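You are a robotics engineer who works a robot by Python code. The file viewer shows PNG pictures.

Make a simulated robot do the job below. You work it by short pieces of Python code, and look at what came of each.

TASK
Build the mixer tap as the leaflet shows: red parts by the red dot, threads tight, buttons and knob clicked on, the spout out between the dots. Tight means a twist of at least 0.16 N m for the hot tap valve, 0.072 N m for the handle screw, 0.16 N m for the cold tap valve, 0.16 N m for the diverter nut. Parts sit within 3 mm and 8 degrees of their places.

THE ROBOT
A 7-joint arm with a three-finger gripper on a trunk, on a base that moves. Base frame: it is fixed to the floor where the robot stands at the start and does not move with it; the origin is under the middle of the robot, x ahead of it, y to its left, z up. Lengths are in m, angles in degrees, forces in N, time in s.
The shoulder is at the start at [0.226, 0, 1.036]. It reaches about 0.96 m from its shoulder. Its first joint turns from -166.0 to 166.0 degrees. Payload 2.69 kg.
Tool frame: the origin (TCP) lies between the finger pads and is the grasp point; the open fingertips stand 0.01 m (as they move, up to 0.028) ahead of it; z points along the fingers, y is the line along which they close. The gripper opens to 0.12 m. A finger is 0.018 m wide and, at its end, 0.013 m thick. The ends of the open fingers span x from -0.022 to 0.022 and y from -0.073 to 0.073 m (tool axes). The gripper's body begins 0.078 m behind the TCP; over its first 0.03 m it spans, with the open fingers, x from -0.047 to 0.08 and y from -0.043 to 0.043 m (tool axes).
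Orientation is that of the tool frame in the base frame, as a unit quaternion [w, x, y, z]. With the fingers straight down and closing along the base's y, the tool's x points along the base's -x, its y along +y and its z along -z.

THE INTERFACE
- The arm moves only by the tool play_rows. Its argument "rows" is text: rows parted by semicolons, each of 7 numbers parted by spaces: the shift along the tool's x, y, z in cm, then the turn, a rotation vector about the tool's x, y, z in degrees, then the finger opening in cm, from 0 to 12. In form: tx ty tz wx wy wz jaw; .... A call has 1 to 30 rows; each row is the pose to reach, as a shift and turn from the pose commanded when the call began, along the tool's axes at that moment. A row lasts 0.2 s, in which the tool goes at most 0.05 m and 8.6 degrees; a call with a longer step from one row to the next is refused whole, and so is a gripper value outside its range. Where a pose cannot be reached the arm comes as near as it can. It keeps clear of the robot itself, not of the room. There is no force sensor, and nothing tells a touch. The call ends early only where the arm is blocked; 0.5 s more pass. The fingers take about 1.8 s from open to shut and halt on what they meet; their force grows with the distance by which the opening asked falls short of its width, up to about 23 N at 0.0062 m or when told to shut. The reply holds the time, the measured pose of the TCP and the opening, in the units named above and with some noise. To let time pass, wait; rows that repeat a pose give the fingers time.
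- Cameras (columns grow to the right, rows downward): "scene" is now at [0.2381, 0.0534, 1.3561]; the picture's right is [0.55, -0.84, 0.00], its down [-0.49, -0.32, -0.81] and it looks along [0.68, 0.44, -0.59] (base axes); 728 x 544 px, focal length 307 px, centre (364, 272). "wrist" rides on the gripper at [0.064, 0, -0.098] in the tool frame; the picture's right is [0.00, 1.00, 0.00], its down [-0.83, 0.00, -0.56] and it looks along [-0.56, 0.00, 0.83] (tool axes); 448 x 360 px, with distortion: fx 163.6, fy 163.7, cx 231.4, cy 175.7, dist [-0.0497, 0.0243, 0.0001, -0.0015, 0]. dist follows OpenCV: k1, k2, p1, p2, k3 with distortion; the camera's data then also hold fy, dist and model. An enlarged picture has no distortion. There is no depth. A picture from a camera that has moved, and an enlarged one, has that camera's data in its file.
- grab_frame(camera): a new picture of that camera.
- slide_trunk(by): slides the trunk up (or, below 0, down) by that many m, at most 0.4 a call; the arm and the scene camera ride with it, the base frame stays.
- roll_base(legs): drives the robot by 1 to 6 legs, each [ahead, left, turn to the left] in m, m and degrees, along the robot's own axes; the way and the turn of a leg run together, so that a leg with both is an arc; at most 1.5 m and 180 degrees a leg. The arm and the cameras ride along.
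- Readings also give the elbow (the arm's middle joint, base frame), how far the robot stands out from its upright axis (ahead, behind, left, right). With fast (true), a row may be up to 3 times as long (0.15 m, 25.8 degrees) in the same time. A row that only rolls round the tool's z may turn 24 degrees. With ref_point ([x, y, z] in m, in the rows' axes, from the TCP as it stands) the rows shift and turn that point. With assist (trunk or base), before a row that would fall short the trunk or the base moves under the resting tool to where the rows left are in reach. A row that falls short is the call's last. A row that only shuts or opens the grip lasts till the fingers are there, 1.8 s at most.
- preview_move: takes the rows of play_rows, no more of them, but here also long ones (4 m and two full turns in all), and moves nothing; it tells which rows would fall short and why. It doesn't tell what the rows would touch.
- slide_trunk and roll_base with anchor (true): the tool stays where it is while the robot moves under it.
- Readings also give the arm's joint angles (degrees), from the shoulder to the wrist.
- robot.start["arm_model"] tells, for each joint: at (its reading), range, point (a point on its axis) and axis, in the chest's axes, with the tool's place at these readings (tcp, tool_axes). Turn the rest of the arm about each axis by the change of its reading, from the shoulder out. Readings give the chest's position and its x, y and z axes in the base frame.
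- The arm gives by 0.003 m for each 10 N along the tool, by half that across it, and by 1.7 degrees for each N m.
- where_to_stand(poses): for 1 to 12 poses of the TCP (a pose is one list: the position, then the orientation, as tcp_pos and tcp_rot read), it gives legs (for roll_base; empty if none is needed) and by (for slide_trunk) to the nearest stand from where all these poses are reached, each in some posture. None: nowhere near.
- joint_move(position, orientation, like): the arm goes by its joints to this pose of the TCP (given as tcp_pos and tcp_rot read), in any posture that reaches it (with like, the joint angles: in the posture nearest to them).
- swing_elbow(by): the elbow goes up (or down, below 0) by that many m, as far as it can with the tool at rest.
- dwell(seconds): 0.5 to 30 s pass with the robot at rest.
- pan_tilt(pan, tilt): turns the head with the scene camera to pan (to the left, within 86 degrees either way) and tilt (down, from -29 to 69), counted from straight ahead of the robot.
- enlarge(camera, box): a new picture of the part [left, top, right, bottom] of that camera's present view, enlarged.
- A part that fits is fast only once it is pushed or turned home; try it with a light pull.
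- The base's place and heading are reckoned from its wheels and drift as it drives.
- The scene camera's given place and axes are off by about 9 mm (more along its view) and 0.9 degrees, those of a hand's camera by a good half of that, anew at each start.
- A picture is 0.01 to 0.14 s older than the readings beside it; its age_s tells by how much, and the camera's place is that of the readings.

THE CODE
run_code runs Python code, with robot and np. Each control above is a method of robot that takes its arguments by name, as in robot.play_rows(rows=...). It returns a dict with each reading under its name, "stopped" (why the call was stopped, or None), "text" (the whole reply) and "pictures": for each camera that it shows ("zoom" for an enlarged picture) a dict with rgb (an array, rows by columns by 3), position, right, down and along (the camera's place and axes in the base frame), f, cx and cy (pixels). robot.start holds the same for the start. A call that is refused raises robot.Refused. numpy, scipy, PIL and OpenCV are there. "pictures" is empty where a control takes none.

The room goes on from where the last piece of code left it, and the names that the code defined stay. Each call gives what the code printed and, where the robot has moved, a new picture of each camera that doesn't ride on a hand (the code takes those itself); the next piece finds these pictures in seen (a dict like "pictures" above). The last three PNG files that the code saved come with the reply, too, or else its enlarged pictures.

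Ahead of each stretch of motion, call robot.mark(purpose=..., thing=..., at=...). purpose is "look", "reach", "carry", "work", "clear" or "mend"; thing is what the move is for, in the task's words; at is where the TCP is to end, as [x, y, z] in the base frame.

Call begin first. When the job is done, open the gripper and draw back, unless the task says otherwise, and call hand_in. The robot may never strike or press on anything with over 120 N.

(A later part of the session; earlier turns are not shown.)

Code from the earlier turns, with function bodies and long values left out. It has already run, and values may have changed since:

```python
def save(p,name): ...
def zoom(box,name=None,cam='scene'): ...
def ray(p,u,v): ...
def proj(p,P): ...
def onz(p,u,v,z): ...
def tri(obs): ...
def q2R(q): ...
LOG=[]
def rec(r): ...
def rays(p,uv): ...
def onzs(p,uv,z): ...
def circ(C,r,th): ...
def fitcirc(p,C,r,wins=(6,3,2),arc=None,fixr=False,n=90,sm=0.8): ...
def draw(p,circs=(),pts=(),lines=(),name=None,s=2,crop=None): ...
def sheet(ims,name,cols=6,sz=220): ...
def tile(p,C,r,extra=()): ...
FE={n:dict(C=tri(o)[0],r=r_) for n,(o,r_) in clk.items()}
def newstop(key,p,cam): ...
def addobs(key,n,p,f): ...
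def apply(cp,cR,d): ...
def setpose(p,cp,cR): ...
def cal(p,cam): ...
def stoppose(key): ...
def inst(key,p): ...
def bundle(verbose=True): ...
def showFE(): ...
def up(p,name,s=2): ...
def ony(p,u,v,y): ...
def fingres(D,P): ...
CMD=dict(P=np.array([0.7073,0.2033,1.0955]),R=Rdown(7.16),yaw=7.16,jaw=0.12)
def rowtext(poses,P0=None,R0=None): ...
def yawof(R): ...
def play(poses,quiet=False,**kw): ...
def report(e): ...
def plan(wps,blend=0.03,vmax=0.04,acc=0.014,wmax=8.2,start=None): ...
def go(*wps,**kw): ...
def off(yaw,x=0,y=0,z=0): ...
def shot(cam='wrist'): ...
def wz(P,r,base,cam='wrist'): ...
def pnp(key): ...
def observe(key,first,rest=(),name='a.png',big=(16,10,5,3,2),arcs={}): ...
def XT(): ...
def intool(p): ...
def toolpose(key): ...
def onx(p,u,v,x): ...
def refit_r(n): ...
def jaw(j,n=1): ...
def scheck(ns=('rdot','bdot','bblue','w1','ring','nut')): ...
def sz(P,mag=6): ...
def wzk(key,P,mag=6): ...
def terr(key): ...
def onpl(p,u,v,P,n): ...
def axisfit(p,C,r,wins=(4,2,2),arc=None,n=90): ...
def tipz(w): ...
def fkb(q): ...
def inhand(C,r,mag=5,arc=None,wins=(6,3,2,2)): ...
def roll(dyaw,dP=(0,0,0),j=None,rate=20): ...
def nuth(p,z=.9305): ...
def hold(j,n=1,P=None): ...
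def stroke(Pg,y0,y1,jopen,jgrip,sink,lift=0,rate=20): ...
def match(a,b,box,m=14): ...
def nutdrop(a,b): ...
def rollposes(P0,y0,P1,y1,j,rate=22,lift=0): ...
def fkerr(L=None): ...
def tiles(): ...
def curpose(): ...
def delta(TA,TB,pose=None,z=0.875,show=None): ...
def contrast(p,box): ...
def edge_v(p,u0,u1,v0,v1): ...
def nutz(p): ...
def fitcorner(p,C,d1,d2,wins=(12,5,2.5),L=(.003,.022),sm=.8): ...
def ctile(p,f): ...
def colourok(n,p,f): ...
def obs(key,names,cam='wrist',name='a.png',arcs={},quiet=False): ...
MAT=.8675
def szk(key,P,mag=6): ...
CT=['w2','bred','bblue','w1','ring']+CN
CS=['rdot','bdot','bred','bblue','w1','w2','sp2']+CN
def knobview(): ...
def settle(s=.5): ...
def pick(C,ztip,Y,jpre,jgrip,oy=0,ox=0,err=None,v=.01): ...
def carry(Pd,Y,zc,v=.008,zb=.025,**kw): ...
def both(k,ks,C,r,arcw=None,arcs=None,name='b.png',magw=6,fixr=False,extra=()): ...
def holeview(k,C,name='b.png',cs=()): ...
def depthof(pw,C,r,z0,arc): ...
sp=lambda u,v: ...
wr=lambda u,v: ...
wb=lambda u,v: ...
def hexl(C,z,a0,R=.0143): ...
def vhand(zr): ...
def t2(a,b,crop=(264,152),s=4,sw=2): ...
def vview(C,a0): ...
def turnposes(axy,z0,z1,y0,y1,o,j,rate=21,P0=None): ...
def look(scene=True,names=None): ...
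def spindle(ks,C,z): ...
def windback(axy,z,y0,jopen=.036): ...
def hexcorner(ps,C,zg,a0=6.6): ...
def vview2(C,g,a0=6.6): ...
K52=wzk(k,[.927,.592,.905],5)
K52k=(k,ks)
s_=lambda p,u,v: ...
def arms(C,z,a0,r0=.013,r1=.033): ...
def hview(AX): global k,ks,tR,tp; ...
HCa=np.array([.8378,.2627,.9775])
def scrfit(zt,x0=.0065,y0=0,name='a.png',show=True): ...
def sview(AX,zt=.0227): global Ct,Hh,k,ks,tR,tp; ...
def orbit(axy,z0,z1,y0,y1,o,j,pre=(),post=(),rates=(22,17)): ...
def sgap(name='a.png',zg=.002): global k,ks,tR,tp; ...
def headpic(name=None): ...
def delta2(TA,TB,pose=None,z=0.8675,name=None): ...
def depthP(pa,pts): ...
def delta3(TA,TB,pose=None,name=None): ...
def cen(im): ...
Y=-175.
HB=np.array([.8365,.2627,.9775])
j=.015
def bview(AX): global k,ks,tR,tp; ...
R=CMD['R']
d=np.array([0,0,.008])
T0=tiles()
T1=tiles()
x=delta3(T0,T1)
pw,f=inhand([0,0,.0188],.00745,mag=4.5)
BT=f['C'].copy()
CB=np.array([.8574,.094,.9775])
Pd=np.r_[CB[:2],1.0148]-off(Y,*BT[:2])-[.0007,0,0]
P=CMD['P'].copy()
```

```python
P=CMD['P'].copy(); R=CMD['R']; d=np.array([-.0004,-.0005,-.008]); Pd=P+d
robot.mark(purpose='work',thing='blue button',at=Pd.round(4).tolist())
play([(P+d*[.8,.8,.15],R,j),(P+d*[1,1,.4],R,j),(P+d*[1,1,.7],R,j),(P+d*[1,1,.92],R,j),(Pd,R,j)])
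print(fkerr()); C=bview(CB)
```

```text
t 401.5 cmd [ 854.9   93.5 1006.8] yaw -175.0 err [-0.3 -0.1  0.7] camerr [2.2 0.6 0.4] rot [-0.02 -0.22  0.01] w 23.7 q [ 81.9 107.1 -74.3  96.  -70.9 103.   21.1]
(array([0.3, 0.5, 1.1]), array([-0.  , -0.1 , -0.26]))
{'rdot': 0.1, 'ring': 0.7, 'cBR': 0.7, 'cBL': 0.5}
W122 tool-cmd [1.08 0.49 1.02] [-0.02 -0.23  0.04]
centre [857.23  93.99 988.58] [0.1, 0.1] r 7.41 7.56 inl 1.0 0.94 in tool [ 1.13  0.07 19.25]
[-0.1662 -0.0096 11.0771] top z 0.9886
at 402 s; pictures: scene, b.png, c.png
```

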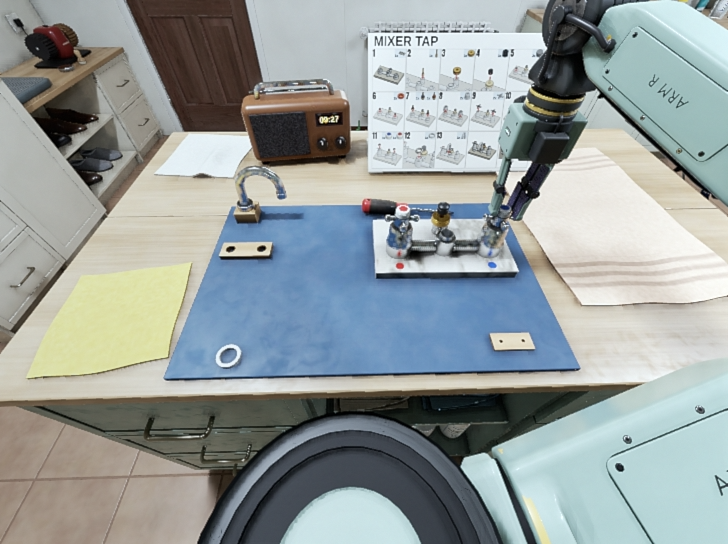

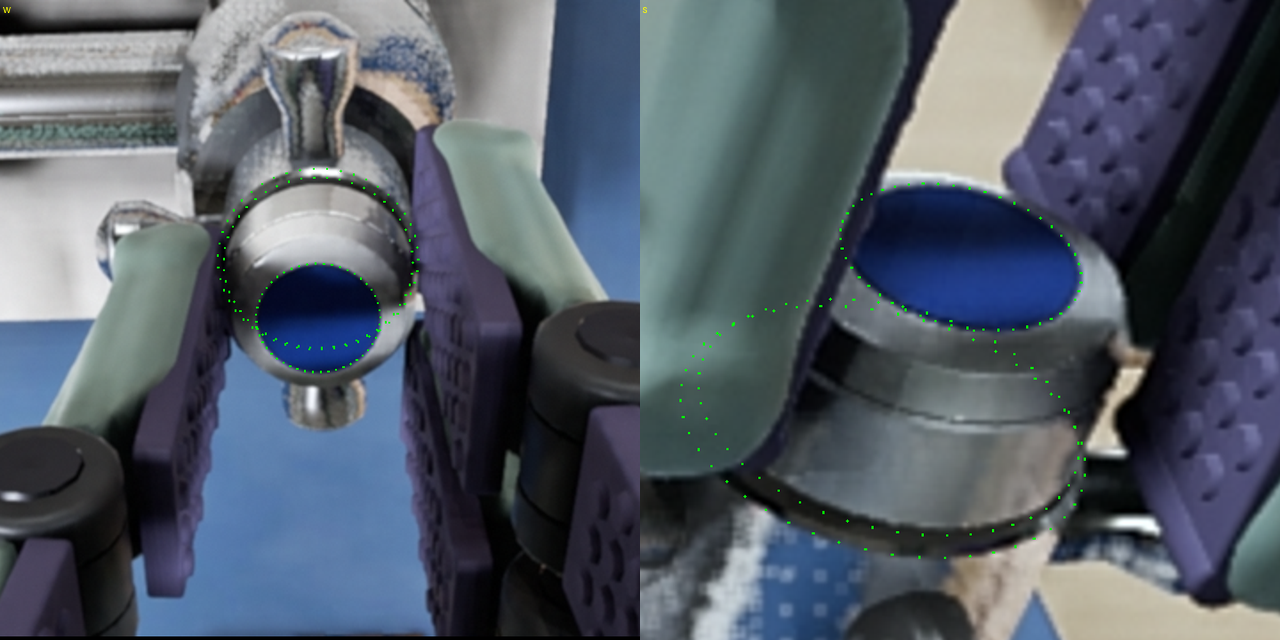

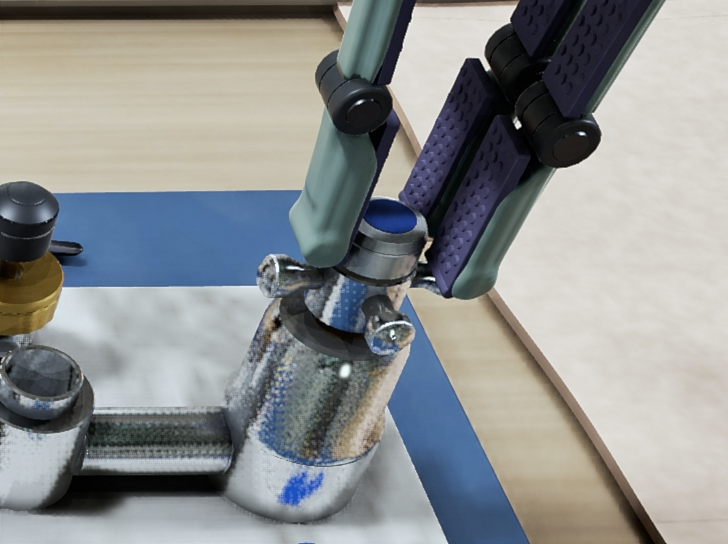

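```python
P=CMD['P'].copy(); d=np.array([0,0,-.0058]); Pd=P+d
robot.mark(purpose='work',thing='blue button',at=Pd.round(4).tolist())
play([(P+d*t,R,j) for t in (.3,.65,.92,1)])
print(fkerr()); C=bview(CB)
if C[2]<.9882:
    P=CMD['P'].copy(); d=np.array([0,0,.0087]); Pd=P+d
    play([(P+d*t,R,j) for t in (.35,.7,.92,1)])
    print(fkerr()); C=bview(CB)
```

```text
t 402.4 cmd [ 854.9   93.5 1001. ] yaw -175.0 err [-0.1 -0.1  7.5] camerr [ 0.7 -0.3  6.2] rot [ 0.04 -0.33 -0.02] w 23.7 q [ 82.1 106.9 -74.3  96.2 -71.  102.8  21.1]
(array([ 0. , -0.1,  5.4]), array([ 0.12, -0.23, -0.3 ]))
{'rdot': 0.1, 'ring': 0.6, 'cBR': 0.5, 'cBL': 0.4}
W123 tool-cmd [0.5  0.39 5.99] [ 0.07 -0.38  0.02]
centre [856.75  93.94 987.85] [0.1, 0.1] r 7.41 7.57 inl 1.0 0.96 in tool [ 1.18  0.04 19.16]
[-0.6478 -0.0558 10.347 ] top z 0.9878
t 403.3 cmd [ 854.9   93.5 1009.7] yaw -175.0 err [-0.  -0.1 -1.1] camerr [ 1.2 -1.1 -3. ] rot [-0.12 -0.09  0.05] w 23.7 q [ 82.  107.1 -74.3  96.2 -70.8 103.   21.1]
(array([-0.7,  1. , -2.2]), array([ 0.02, -0.02, -0.15]))
{'rdot': 0.1, 'ring': 0.5, 'cBR': 0.9, 'cBL': 0.8}
W124 tool-cmd [ 0.76  0.44 -2.6 ] [-0.01 -0.17  0.  ]
centre [856.88  93.95 987.86] [0.1, 0.1] r 7.42 7.54 inl 1.0 0.94 in tool [ 1.11  0.05 19.25]
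[-0.5244 -0.0469 10.3565] top z 0.9879
at 403 s; pictures: scene, b.png, c.png
```

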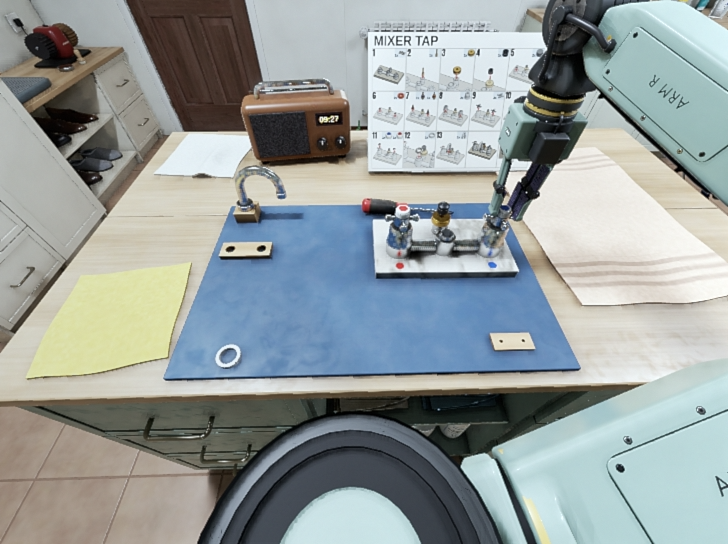

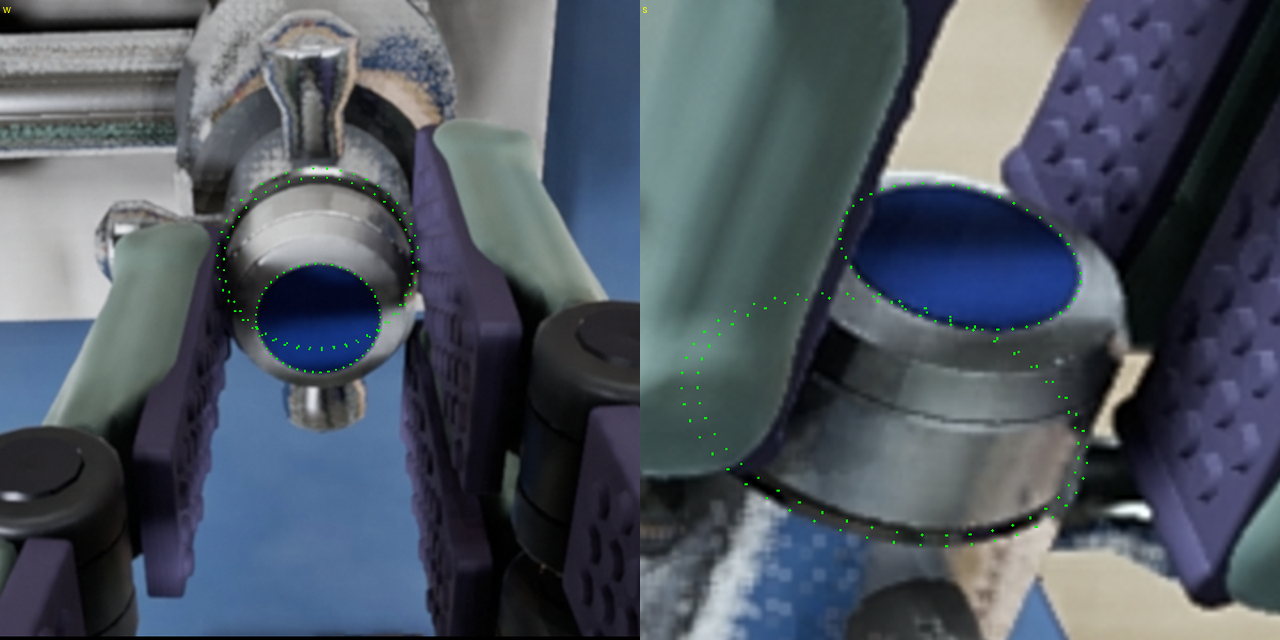

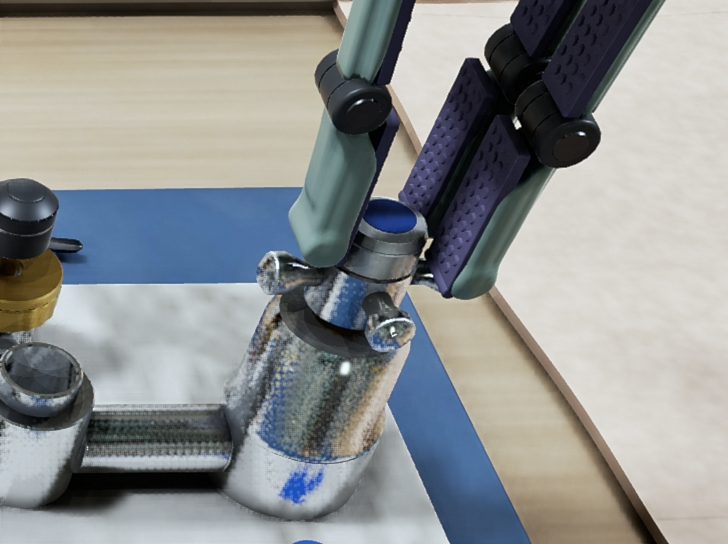

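```python
P=CMD['P'].copy()
robot.mark(purpose='clear',thing='blue button',at=(P+[0,0,.025]).round(4).tolist())
play(hold(.036)); k,ks,tp,tR=look()
if tp[2]-.0192>.9887:
    B=FE['ring']['C'].copy()
    Pg=np.r_[B[:2],.8997]-off(Y,0,.0002)-[.001,0,0]
    robot.mark(purpose='reach',thing='ring',at=Pg.round(4).tolist())
    go((P+[0,0,.026],Y,.036,.02),(np.r_[.73,.30,1.035],Y,.048),(np.r_[Pg[:2],.975],Y,.048),(Pg,Y,.048,.016),blend=.03)
    print(fkerr())
    CT.remove('ring')
    k,ks,tp,tR=look()
    pw,f=inhand([0,0,tp[2]-B[2]],.018,mag=3.5,wins=(10,6,3,2),arc=[(100,260)]); draw(pw,[(f['C'],f['r'])],name='a.png')
    save(szk(ks,B),'b.png')
```

```text
t 404.1 cmd [ 854.9   93.5 1009.7] yaw -175.0 err [ 0.1 -0.3 -1. ] camerr [1.6 0.2 0.1] rot [ 0.03 -0.04 -0.  ] w 36.2 q [ 81.9 107.3 -74.2  95.9 -70.7 103.2  21.1]
{'rdot': 0.1, 'ring': 0.6, 'cBR': 0.9, 'cBL': 0.5}
W125 tool-cmd [ 0.89  0.44 -0.24] [-0.01 -0.14 -0.03]
t 408.3 cmd [602.  510.1 899.7] yaw -175.0 err [-0.   0.9  0.3] camerr [ 0.3  1.9 -2.1] rot [-0.15 -0.22  0.24] w 47.5 q [ 33.2 106.7 -75.5 140.3 -68.4  86.3 110.7]
(array([-0.7,  0.9,  0.8]), array([-0.15, -0.13, -0.04]))
no landmarks
W126 tool-cmd [ 0.32  1.88 -2.13] [-0.15 -0.22  0.24]
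in hand [ 0.51  0.94 22.  ] r 17.58 1.0
at 408 s; pictures: scene, a.png, b.png
```

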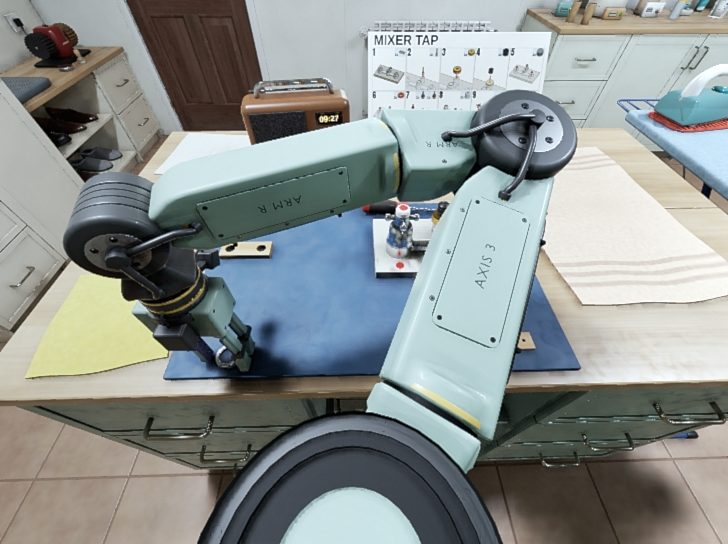

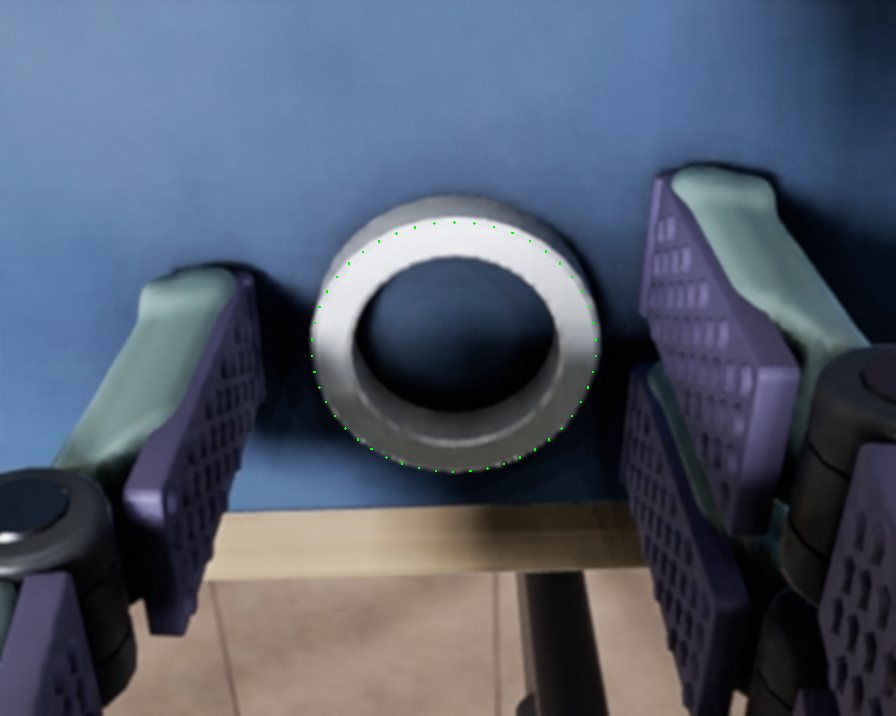

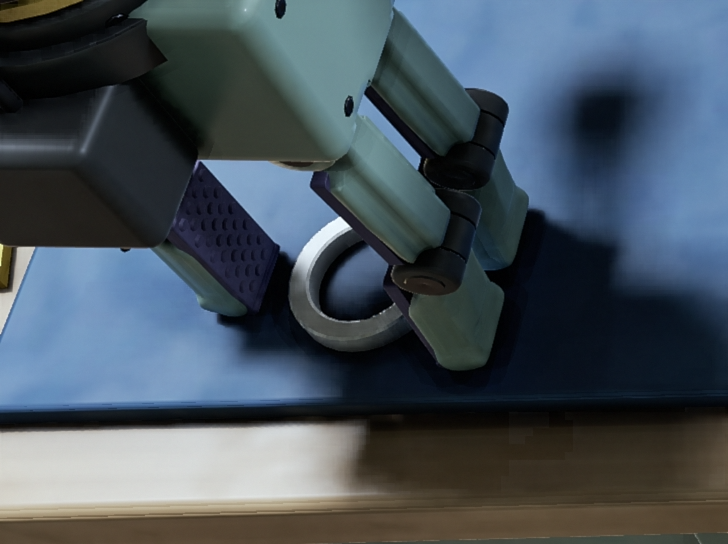

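```python
j=.029
play(hold(j),quiet=True); print('width',LOG[-1]['w'])
pw,f=inhand([0,0,.0237],.0131,mag=3.5,wins=(6,3,2,2)); RT=f['C'].copy()
MB=np.array([.8471,.1783,.9315]); Y=-173.4
Pd=np.r_[MB[:2],.9675]-off(Y,*RT[:2])-[.0012,.0003,0]
robot.mark(purpose='carry',thing='ring',at=(Pd-[0,0,.013]).round(4).tolist())
P=CMD['P'].copy()
go((P+[.004,-.008,.06],-175,j,.03),(np.r_[.70,.33,1.02],Y,j),(np.r_[.79,.185,1.02],Y,j),(np.r_[Pd[:2],1.012],Y,j,.03),(Pd,Y,j,.012),blend=.03)
print(fkerr())
def rview(AX):
    global k,ks,tp,tR
    k,ks,tp,tR=look(); C=both(k,ks,tp+tR@RT,.0134,magw=3.5,extra=[(AX,.0126),(AX-[0,0,.0093],.018)]); print((C-AX)*1e3,'top z',C[2].round(4)); save(szk(ks,C+[0,0,.01]),'c.png'); return C
C=rview(MB)
```

```text
width 0.0346
in hand [ 0.07  0.68 23.7 ] r 13.03 1.0
t 413.2 cmd [845.8 178.7 967.5] yaw -173.4 err [-0.6 -0.9  0.1] camerr [ 0.6  0.2 -0.1] rot [0.03 0.   0.42] w 34.6 q [ 77.5 104.1 -75.1 106.9 -71.9  99.6  33.1]
(array([-0.1, -0.1,  0.3]), array([ 0.07, -0.02,  0.26]))
{'cBR': 0.0, 'cBL': 0.0}
W127 tool-cmd [ 0.85 -0.29  0.04] [ 0.   -0.01  0.4 ]
centre [846.97 177.66 944.35] [0.2, 0.2] r 13.03 12.9 inl 0.8 0.82 in tool [ 0.28  0.75 23.2 ]
[-0.1272 -0.6398 12.8457] top z 0.9443
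at 413 s; pictures: scene, b.png, c.png
```

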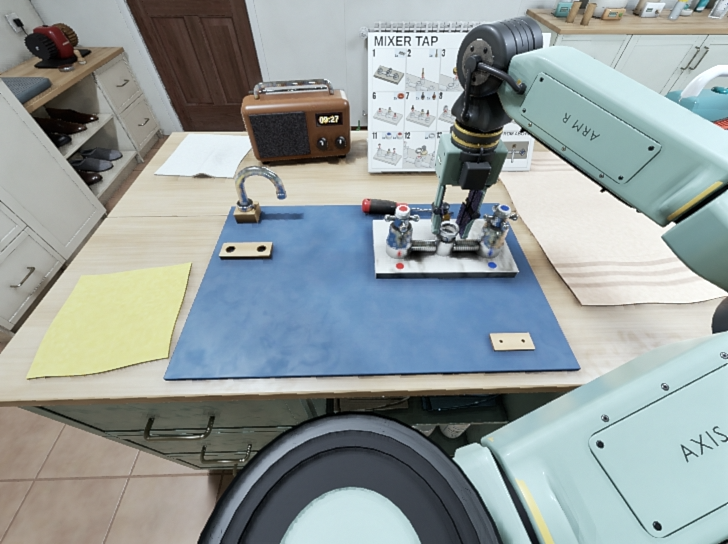

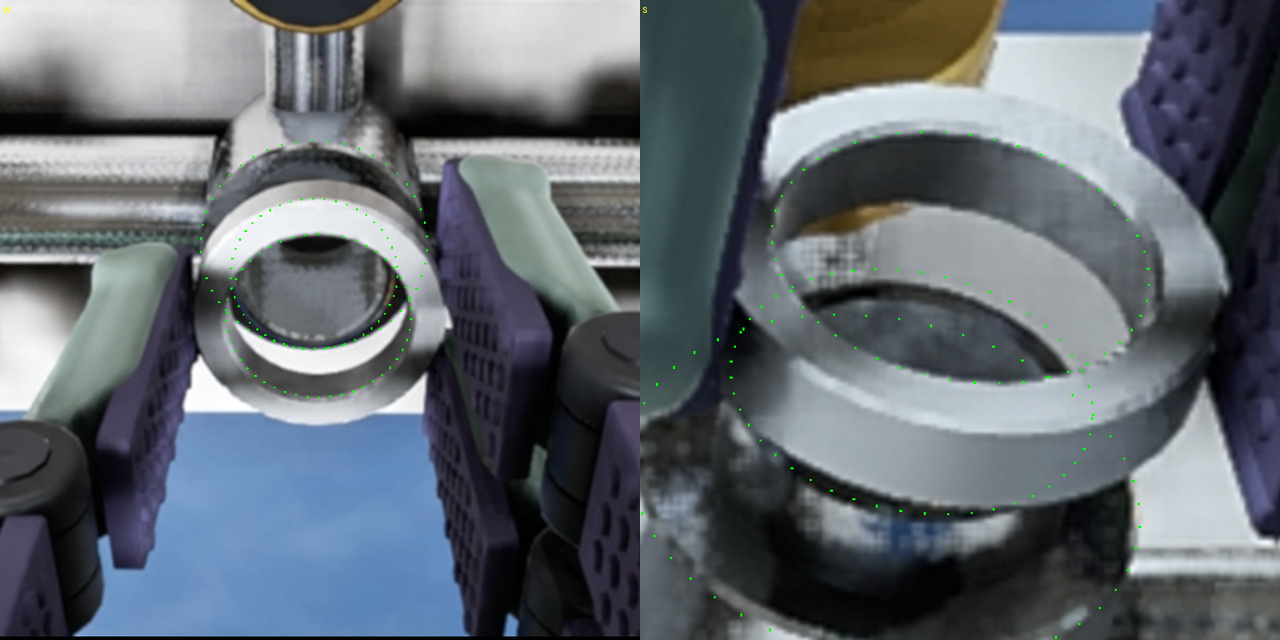

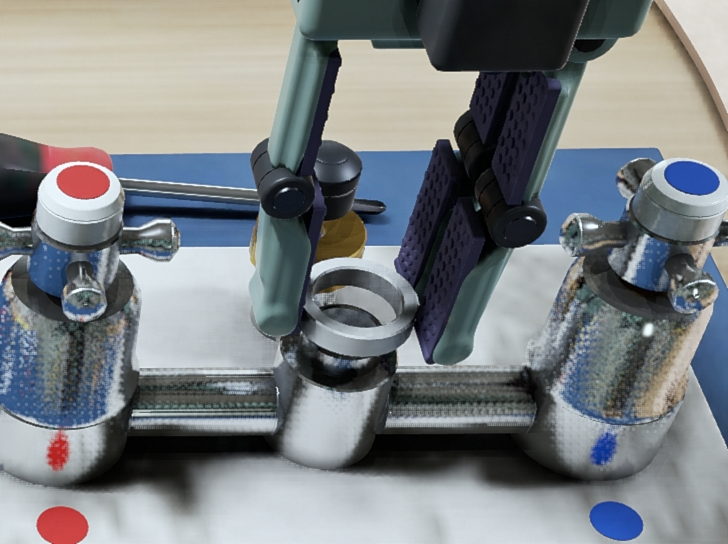

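```python
P=CMD['P'].copy(); R=CMD['R']; d=np.array([-.0001,.0004,-.0085]); Pd=P+d
robot.mark(purpose='carry',thing='ring',at=(Pd-[0,0,.006]).round(4).tolist())
play([(P+d*[.8,.8,.2],R,j),(P+d*[1,1,.45],R,j),(P+d*[1,1,.7],R,j),(P+d*[1,1,.92],R,j),(Pd,R,j)])
print(fkerr()); C=rview(MB)
if C[2]<.9368:
    P=CMD['P'].copy(); d=np.array([0,0,.9302-C[2]-.0012]); Pd=P+d
    play([(P+d*t,R,j) for t in (.3,.65,.92,1)])
    print(fkerr()); C=rview(MB)
```

```text
t 414.4 cmd [845.7 179.1 959. ] yaw -173.4 err [ 1.2 -1.8 -0.5] camerr [ 2.  -0.9  0.5] rot [0.12 0.05 0.48] w 34.6 q [ 77.6 103.5 -75.9 107.4 -72.6  98.9  33.2]
(array([ 0.4, -0.7,  0.1]), array([ 0.14, -0.  ,  0.22]))
{'cBR': 0.1, 'cBL': 0.1}
W128 tool-cmd [ 1.43 -1.08 -0.15] [0.12 0.07 0.41]
centre [847.37 177.39 935.47] [0.1, 0.1] r 13.04 12.91 inl 0.92 0.87 in tool [ 0.23  0.68 23.38]
[ 0.2727 -0.9124  3.9692] top z 0.9355
t 415.3 cmd [845.7 179.1 952.5] yaw -173.4 err [0.8 0.  1.4] camerr [ 1.  -0.2  0.5] rot [ 0.03 -0.13  0.5 ] w 34.6 q [ 77.6 103.2 -76.4 107.9 -73.1  98.5  33.5]
(array([0.1, 0. , 1.1]), array([-0.01, -0.  ,  0.2 ]))
{'cBR': 0.1, 'cBL': 0.1}
W129 tool-cmd [1.17 0.26 1.2 ] [ 0.06 -0.14  0.43]
centre [847.03 178.78 930.89] [0.1, 0.1] r 13.46 12.89 inl 0.77 0.81 in tool [ 0.09  0.59 22.84]
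[-0.0672  0.4808 -0.6111] top z 0.9309
at 415 s; pictures: scene, b.png, c.png
```

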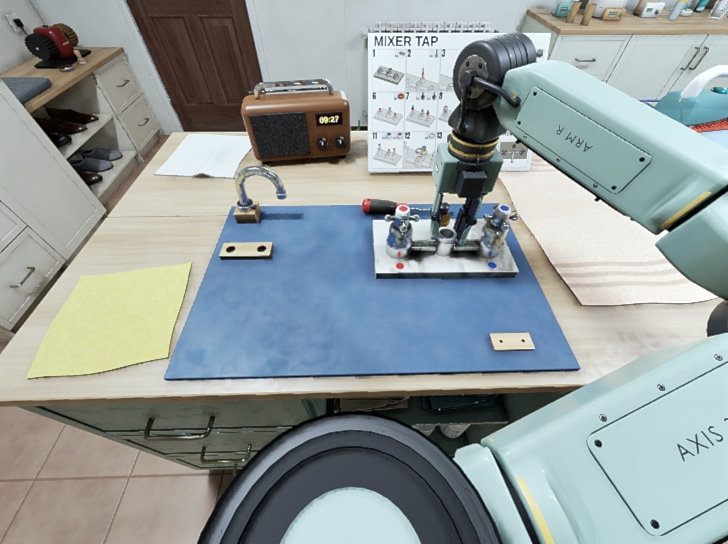

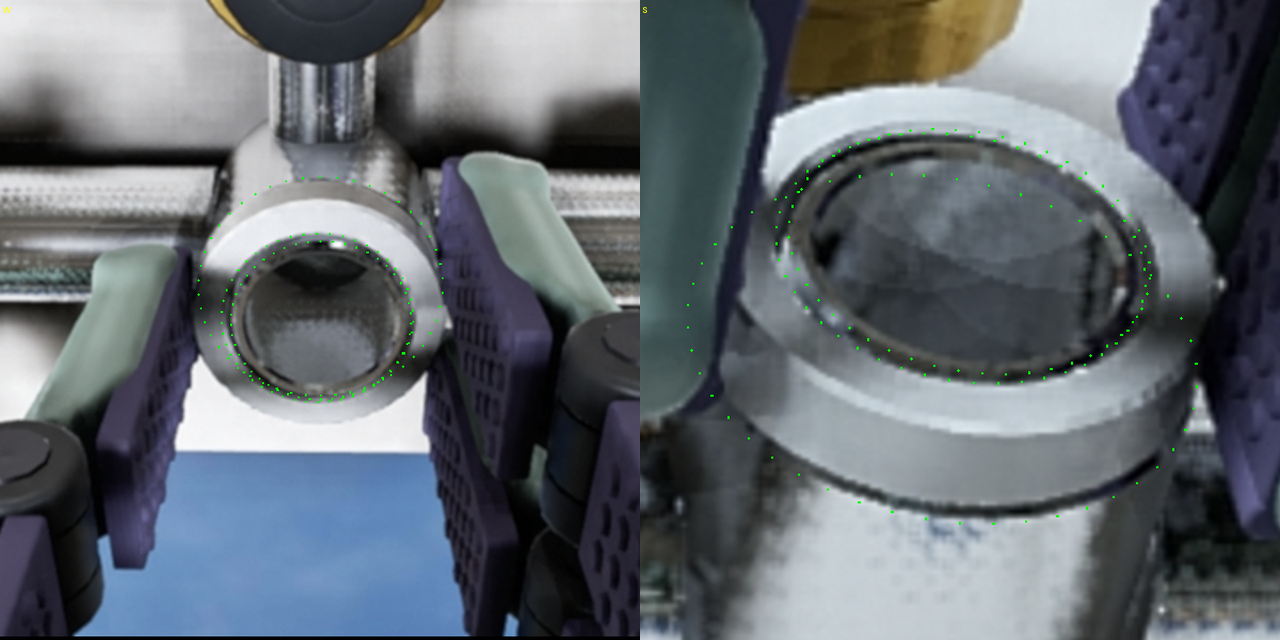

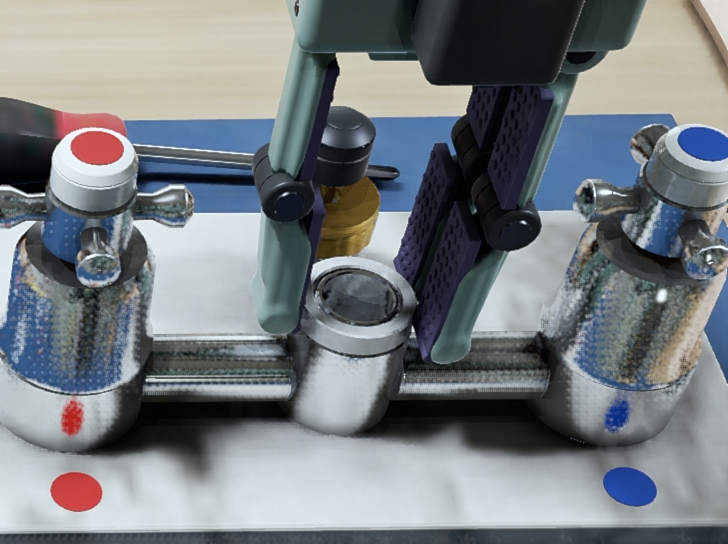

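```python
PSs=szk(ks,[.93,.56,.935],5); up(PSs,'a.png')
up(K52,'b.png'); print(K52k,K52['position'])
z=zoom([432,131,432+72,131+42],'c.png')
f=both(k,ks,MB,.0105,magw=4.5,name='d.png') if 0 else None
```

```text
('W52', 'S52') [0.7468 0.5788 1.0391]
at 415 s; pictures: a.png, b.png, c.png
```

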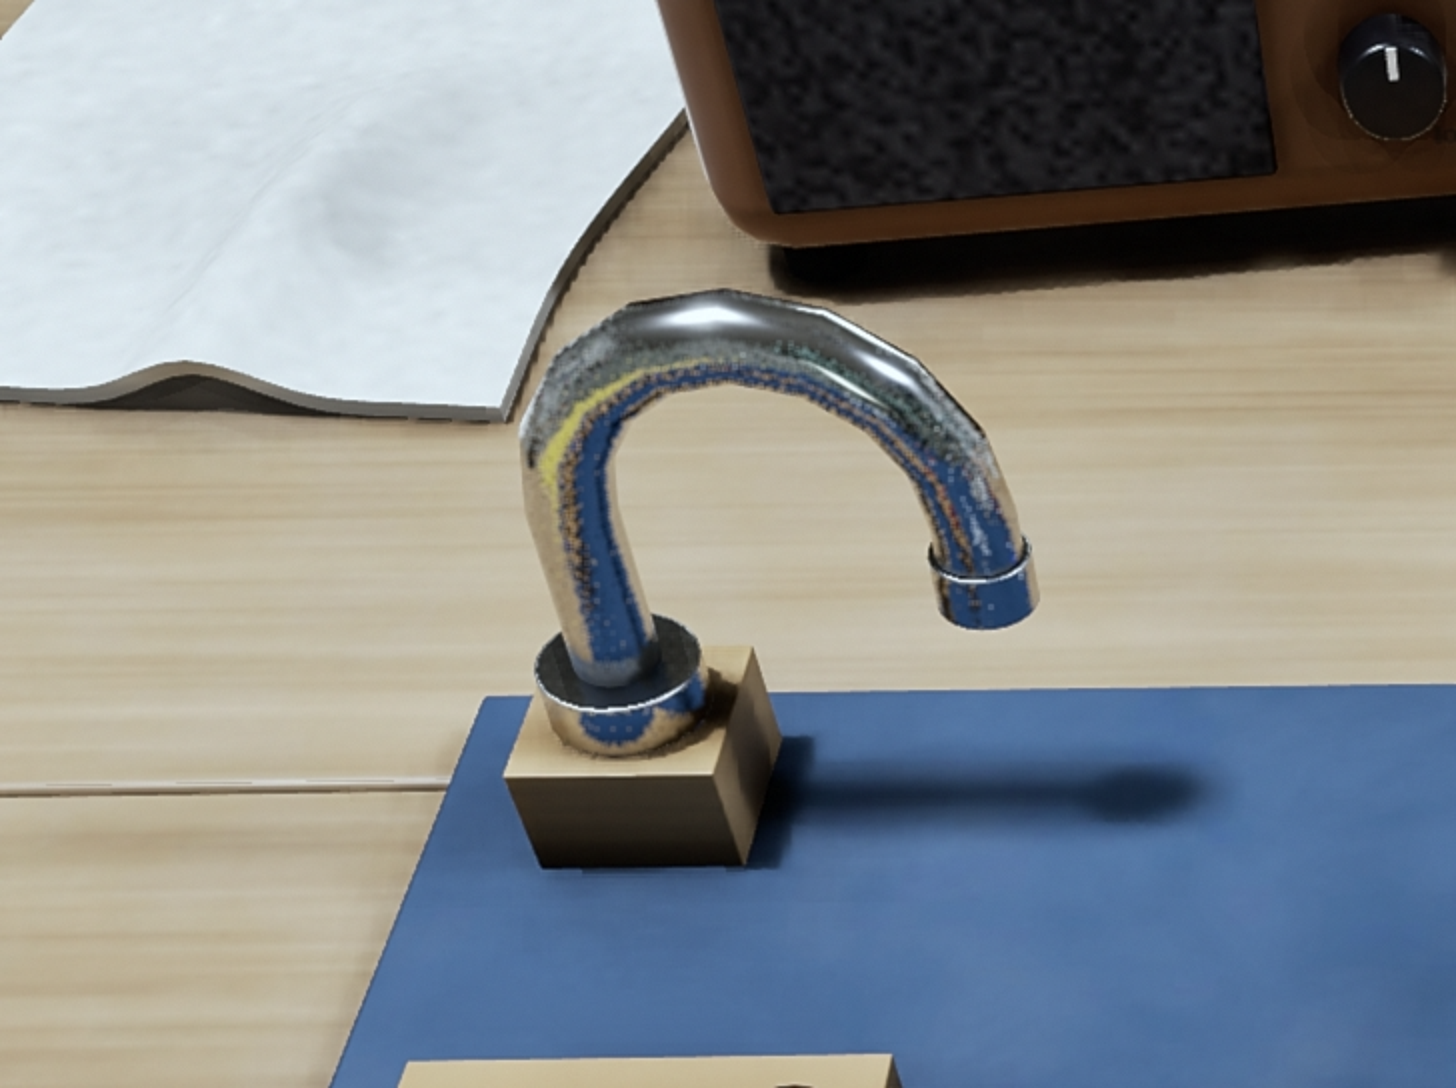

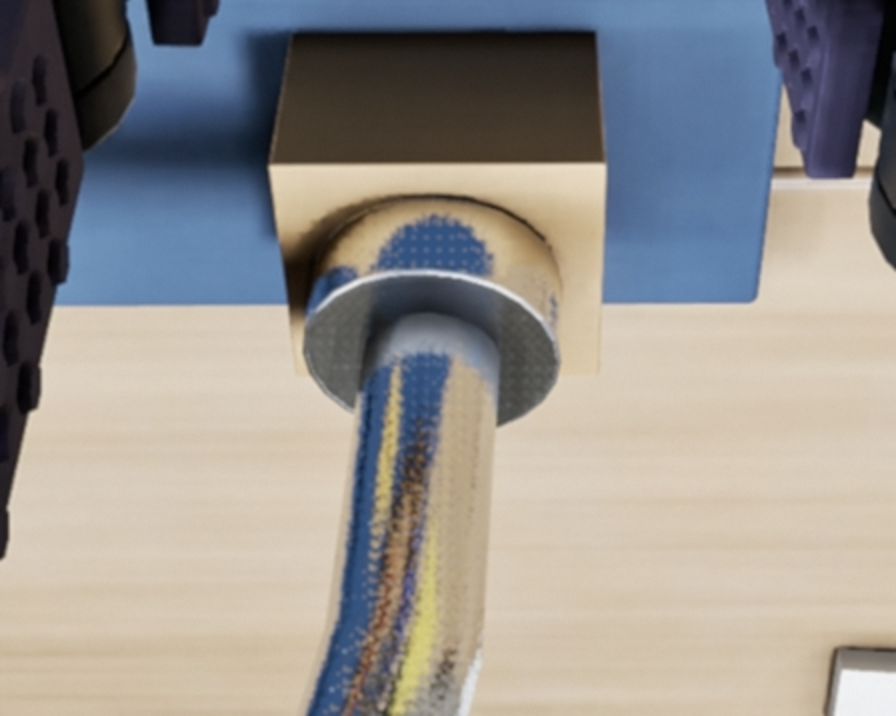

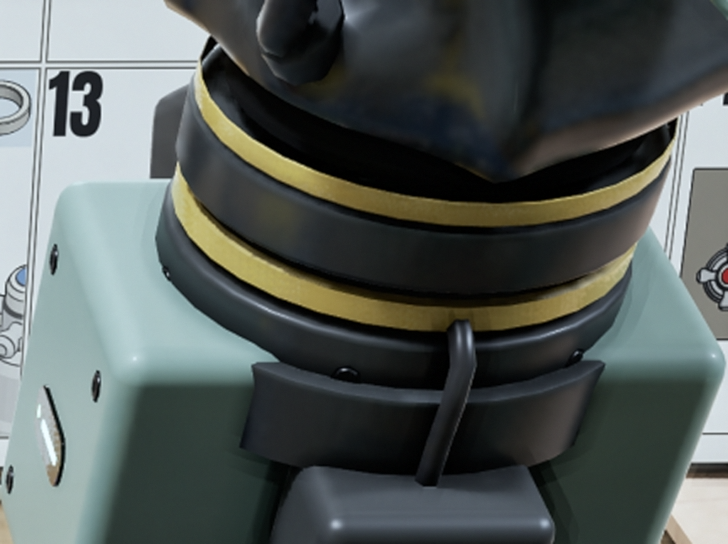

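```python
C0=np.array([.927,.5936,.904])
f=fitcirc(K52,C0,.0165,wins=(10,5,2,2),arc=[(100,280)]); g=fitcirc(PSs,C0,.0165,wins=(6,3,2,2),arc=[(110,300)])
SCt,e=tri([(K52,*f['uv']),(PSs,*g['uv'])]); 
f=fitcirc(K52,SCt,.0165,wins=(3,2),arc=[(100,280)]); g=fitcirc(PSs,SCt,.0165,wins=(3,2),arc=[(110,300)]); SCt,e=tri([(K52,*f['uv']),(PSs,*g['uv'])]); print(SCt*1e3,e,f['r'],g['r']); RC=(f['r']+g['r'])/2
def spoutline(C,a,Rr=.0415,h=.037):
    d=np.array([np.cos(np.radians(a)),np.sin(np.radians(a)),0]); t=np.radians(np.linspace(0,180,25))
    return [C]+[C+[0,0,h]+d*Rr*(1-np.cos(x))+np.array([0,0,Rr*np.sin(x)]) for x in t]+[C+d*2*Rr+[0,0,.016]]
L=spoutline(SCt,-83.4)
u,v=proj(PSs,SCt+[0,-.04,.03]); draw(PSs,[(SCt,RC),(SCt-[0,0,.013],RC),(L[-1],.0105)],lines=[L],name='a.png',s=3,crop=[u-170,v-150,u+170,v+190])
draw(K52,[(SCt,RC),(SCt-[0,0,.013],RC)],lines=[L[:8]],name='b.png')
cs=np.array([(503,776),(714,773),(541,866),(746,864)])/2
for i,jx in ((0,2),(1,3)):
    B=onz(PSs,*cs[jx],MAT); o,d=ray(PSs,*cs[i]); t=((B-o)[:2]@d[:2])/(d[:2]@d[:2]); print('block top',(o+t*d).round(4))
```

```text
[925.743  589.2142 907.0534] [0.1, 0.1] 0.01637394192542769 0.016890811889148667
block top [0.9026 0.6111 0.8925]
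block top [0.9079 0.5671 0.8927]
at 415 s; pictures: a.png, b.png
```

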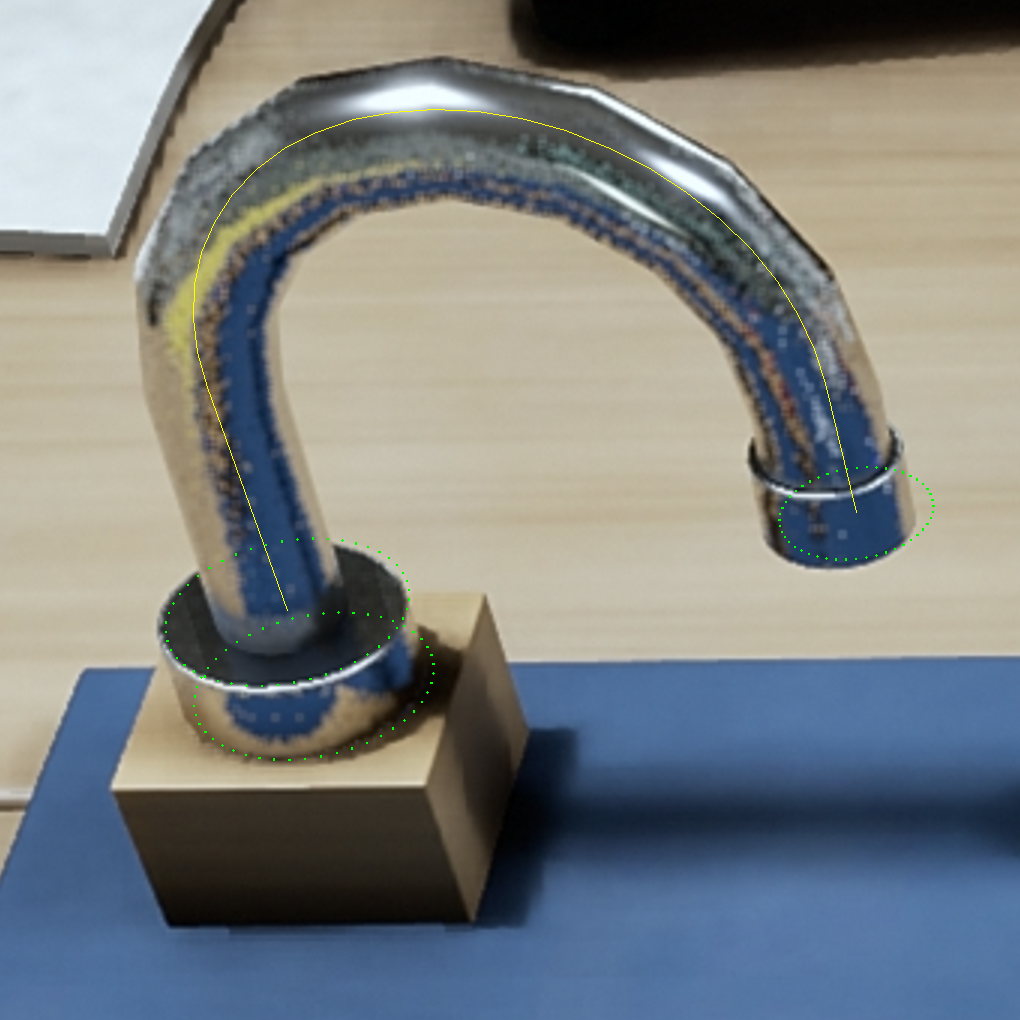

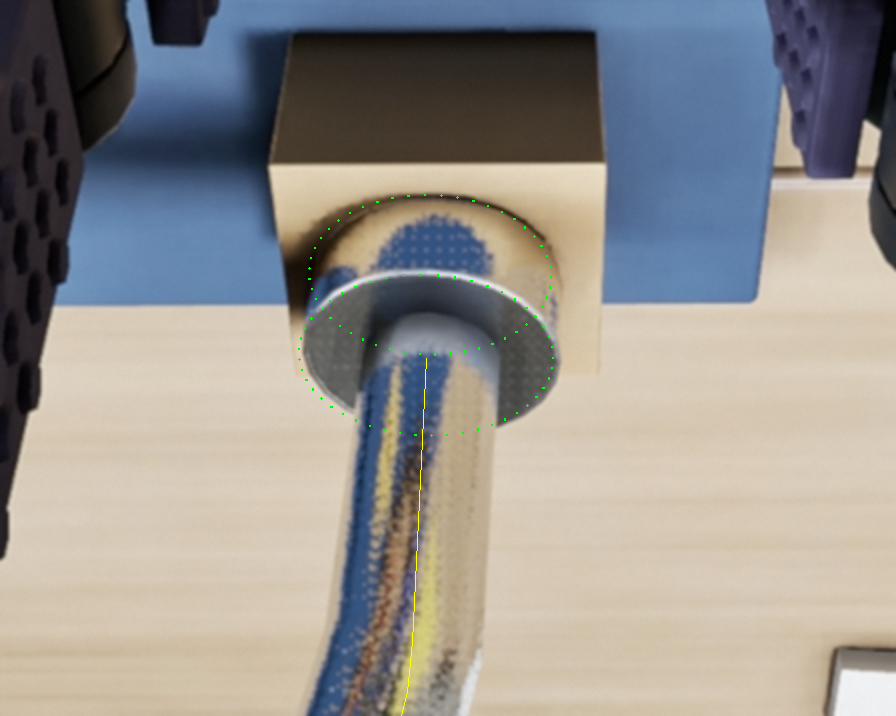

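```python
P=CMD['P'].copy(); R=CMD['R']
robot.mark(purpose='clear',thing='ring',at=(P+[0,0,.08]).round(4).tolist())
play([(P+[0,0,.001],R,.042)],quiet=True)
Y=-83.4
Pg=np.r_[np.array([.9261,.5895]),.9635]-off(Y,.0075,0)-[.001,.0003,0]
robot.mark(purpose='reach',thing='spout',at=Pg.round(4).tolist())
go((np.r_[P[:2],1.045],-173.4,.042,.03),(np.r_[.89,.40,1.055],-125,.036),(np.r_[Pg[:2],1.045],Y,.036),(Pg,Y,.036,.018),blend=.03)
print(fkerr())
k,ks,tp,tR=look()
SCt=np.array([.926,.5903,.907]); L=spoutline(SCt,-83.4)
pw=wzk(k,SCt+[0,0,.025],3); draw(pw,[(SCt,RC),(SCt-[0,0,.013],RC)],lines=[L],name='a.png')
ps=szk(ks,[.93,.56,.935],5); u,v=proj(ps,SCt+[0,-.04,.03]); draw(ps,[(SCt,RC)],lines=[L],name='b.png',s=3,crop=[u-170,v-150,u+170,v+190])
ps=szk(ks,MB); u,v=proj(ps,MB); draw(ps,[],crop=[u-120,v-120,u+120,v+120],s=4,name='c.png')
```

```text
t 420.2 cmd [926.  581.7 963.5] yaw -83.4 err [ 0.5 -0.1 -0.6] camerr [ 1.3 -0.7 -1.4] rot [-0.05 -0.14  0.48] w 36.4 q [ 16.2 103.7 -82.7  73.7 -78.8 100.6 -30.2]
(array([ 0.8,  0.4, -0.4]), array([ 0.01, -0.12,  0.18]))
{'cBL': 0.2}
W130 tool-cmd [ 1.51 -1.15 -0.78] [-0.11 -0.15  0.5 ]
at 420 s; pictures: scene, a.png, b.png, c.png
```

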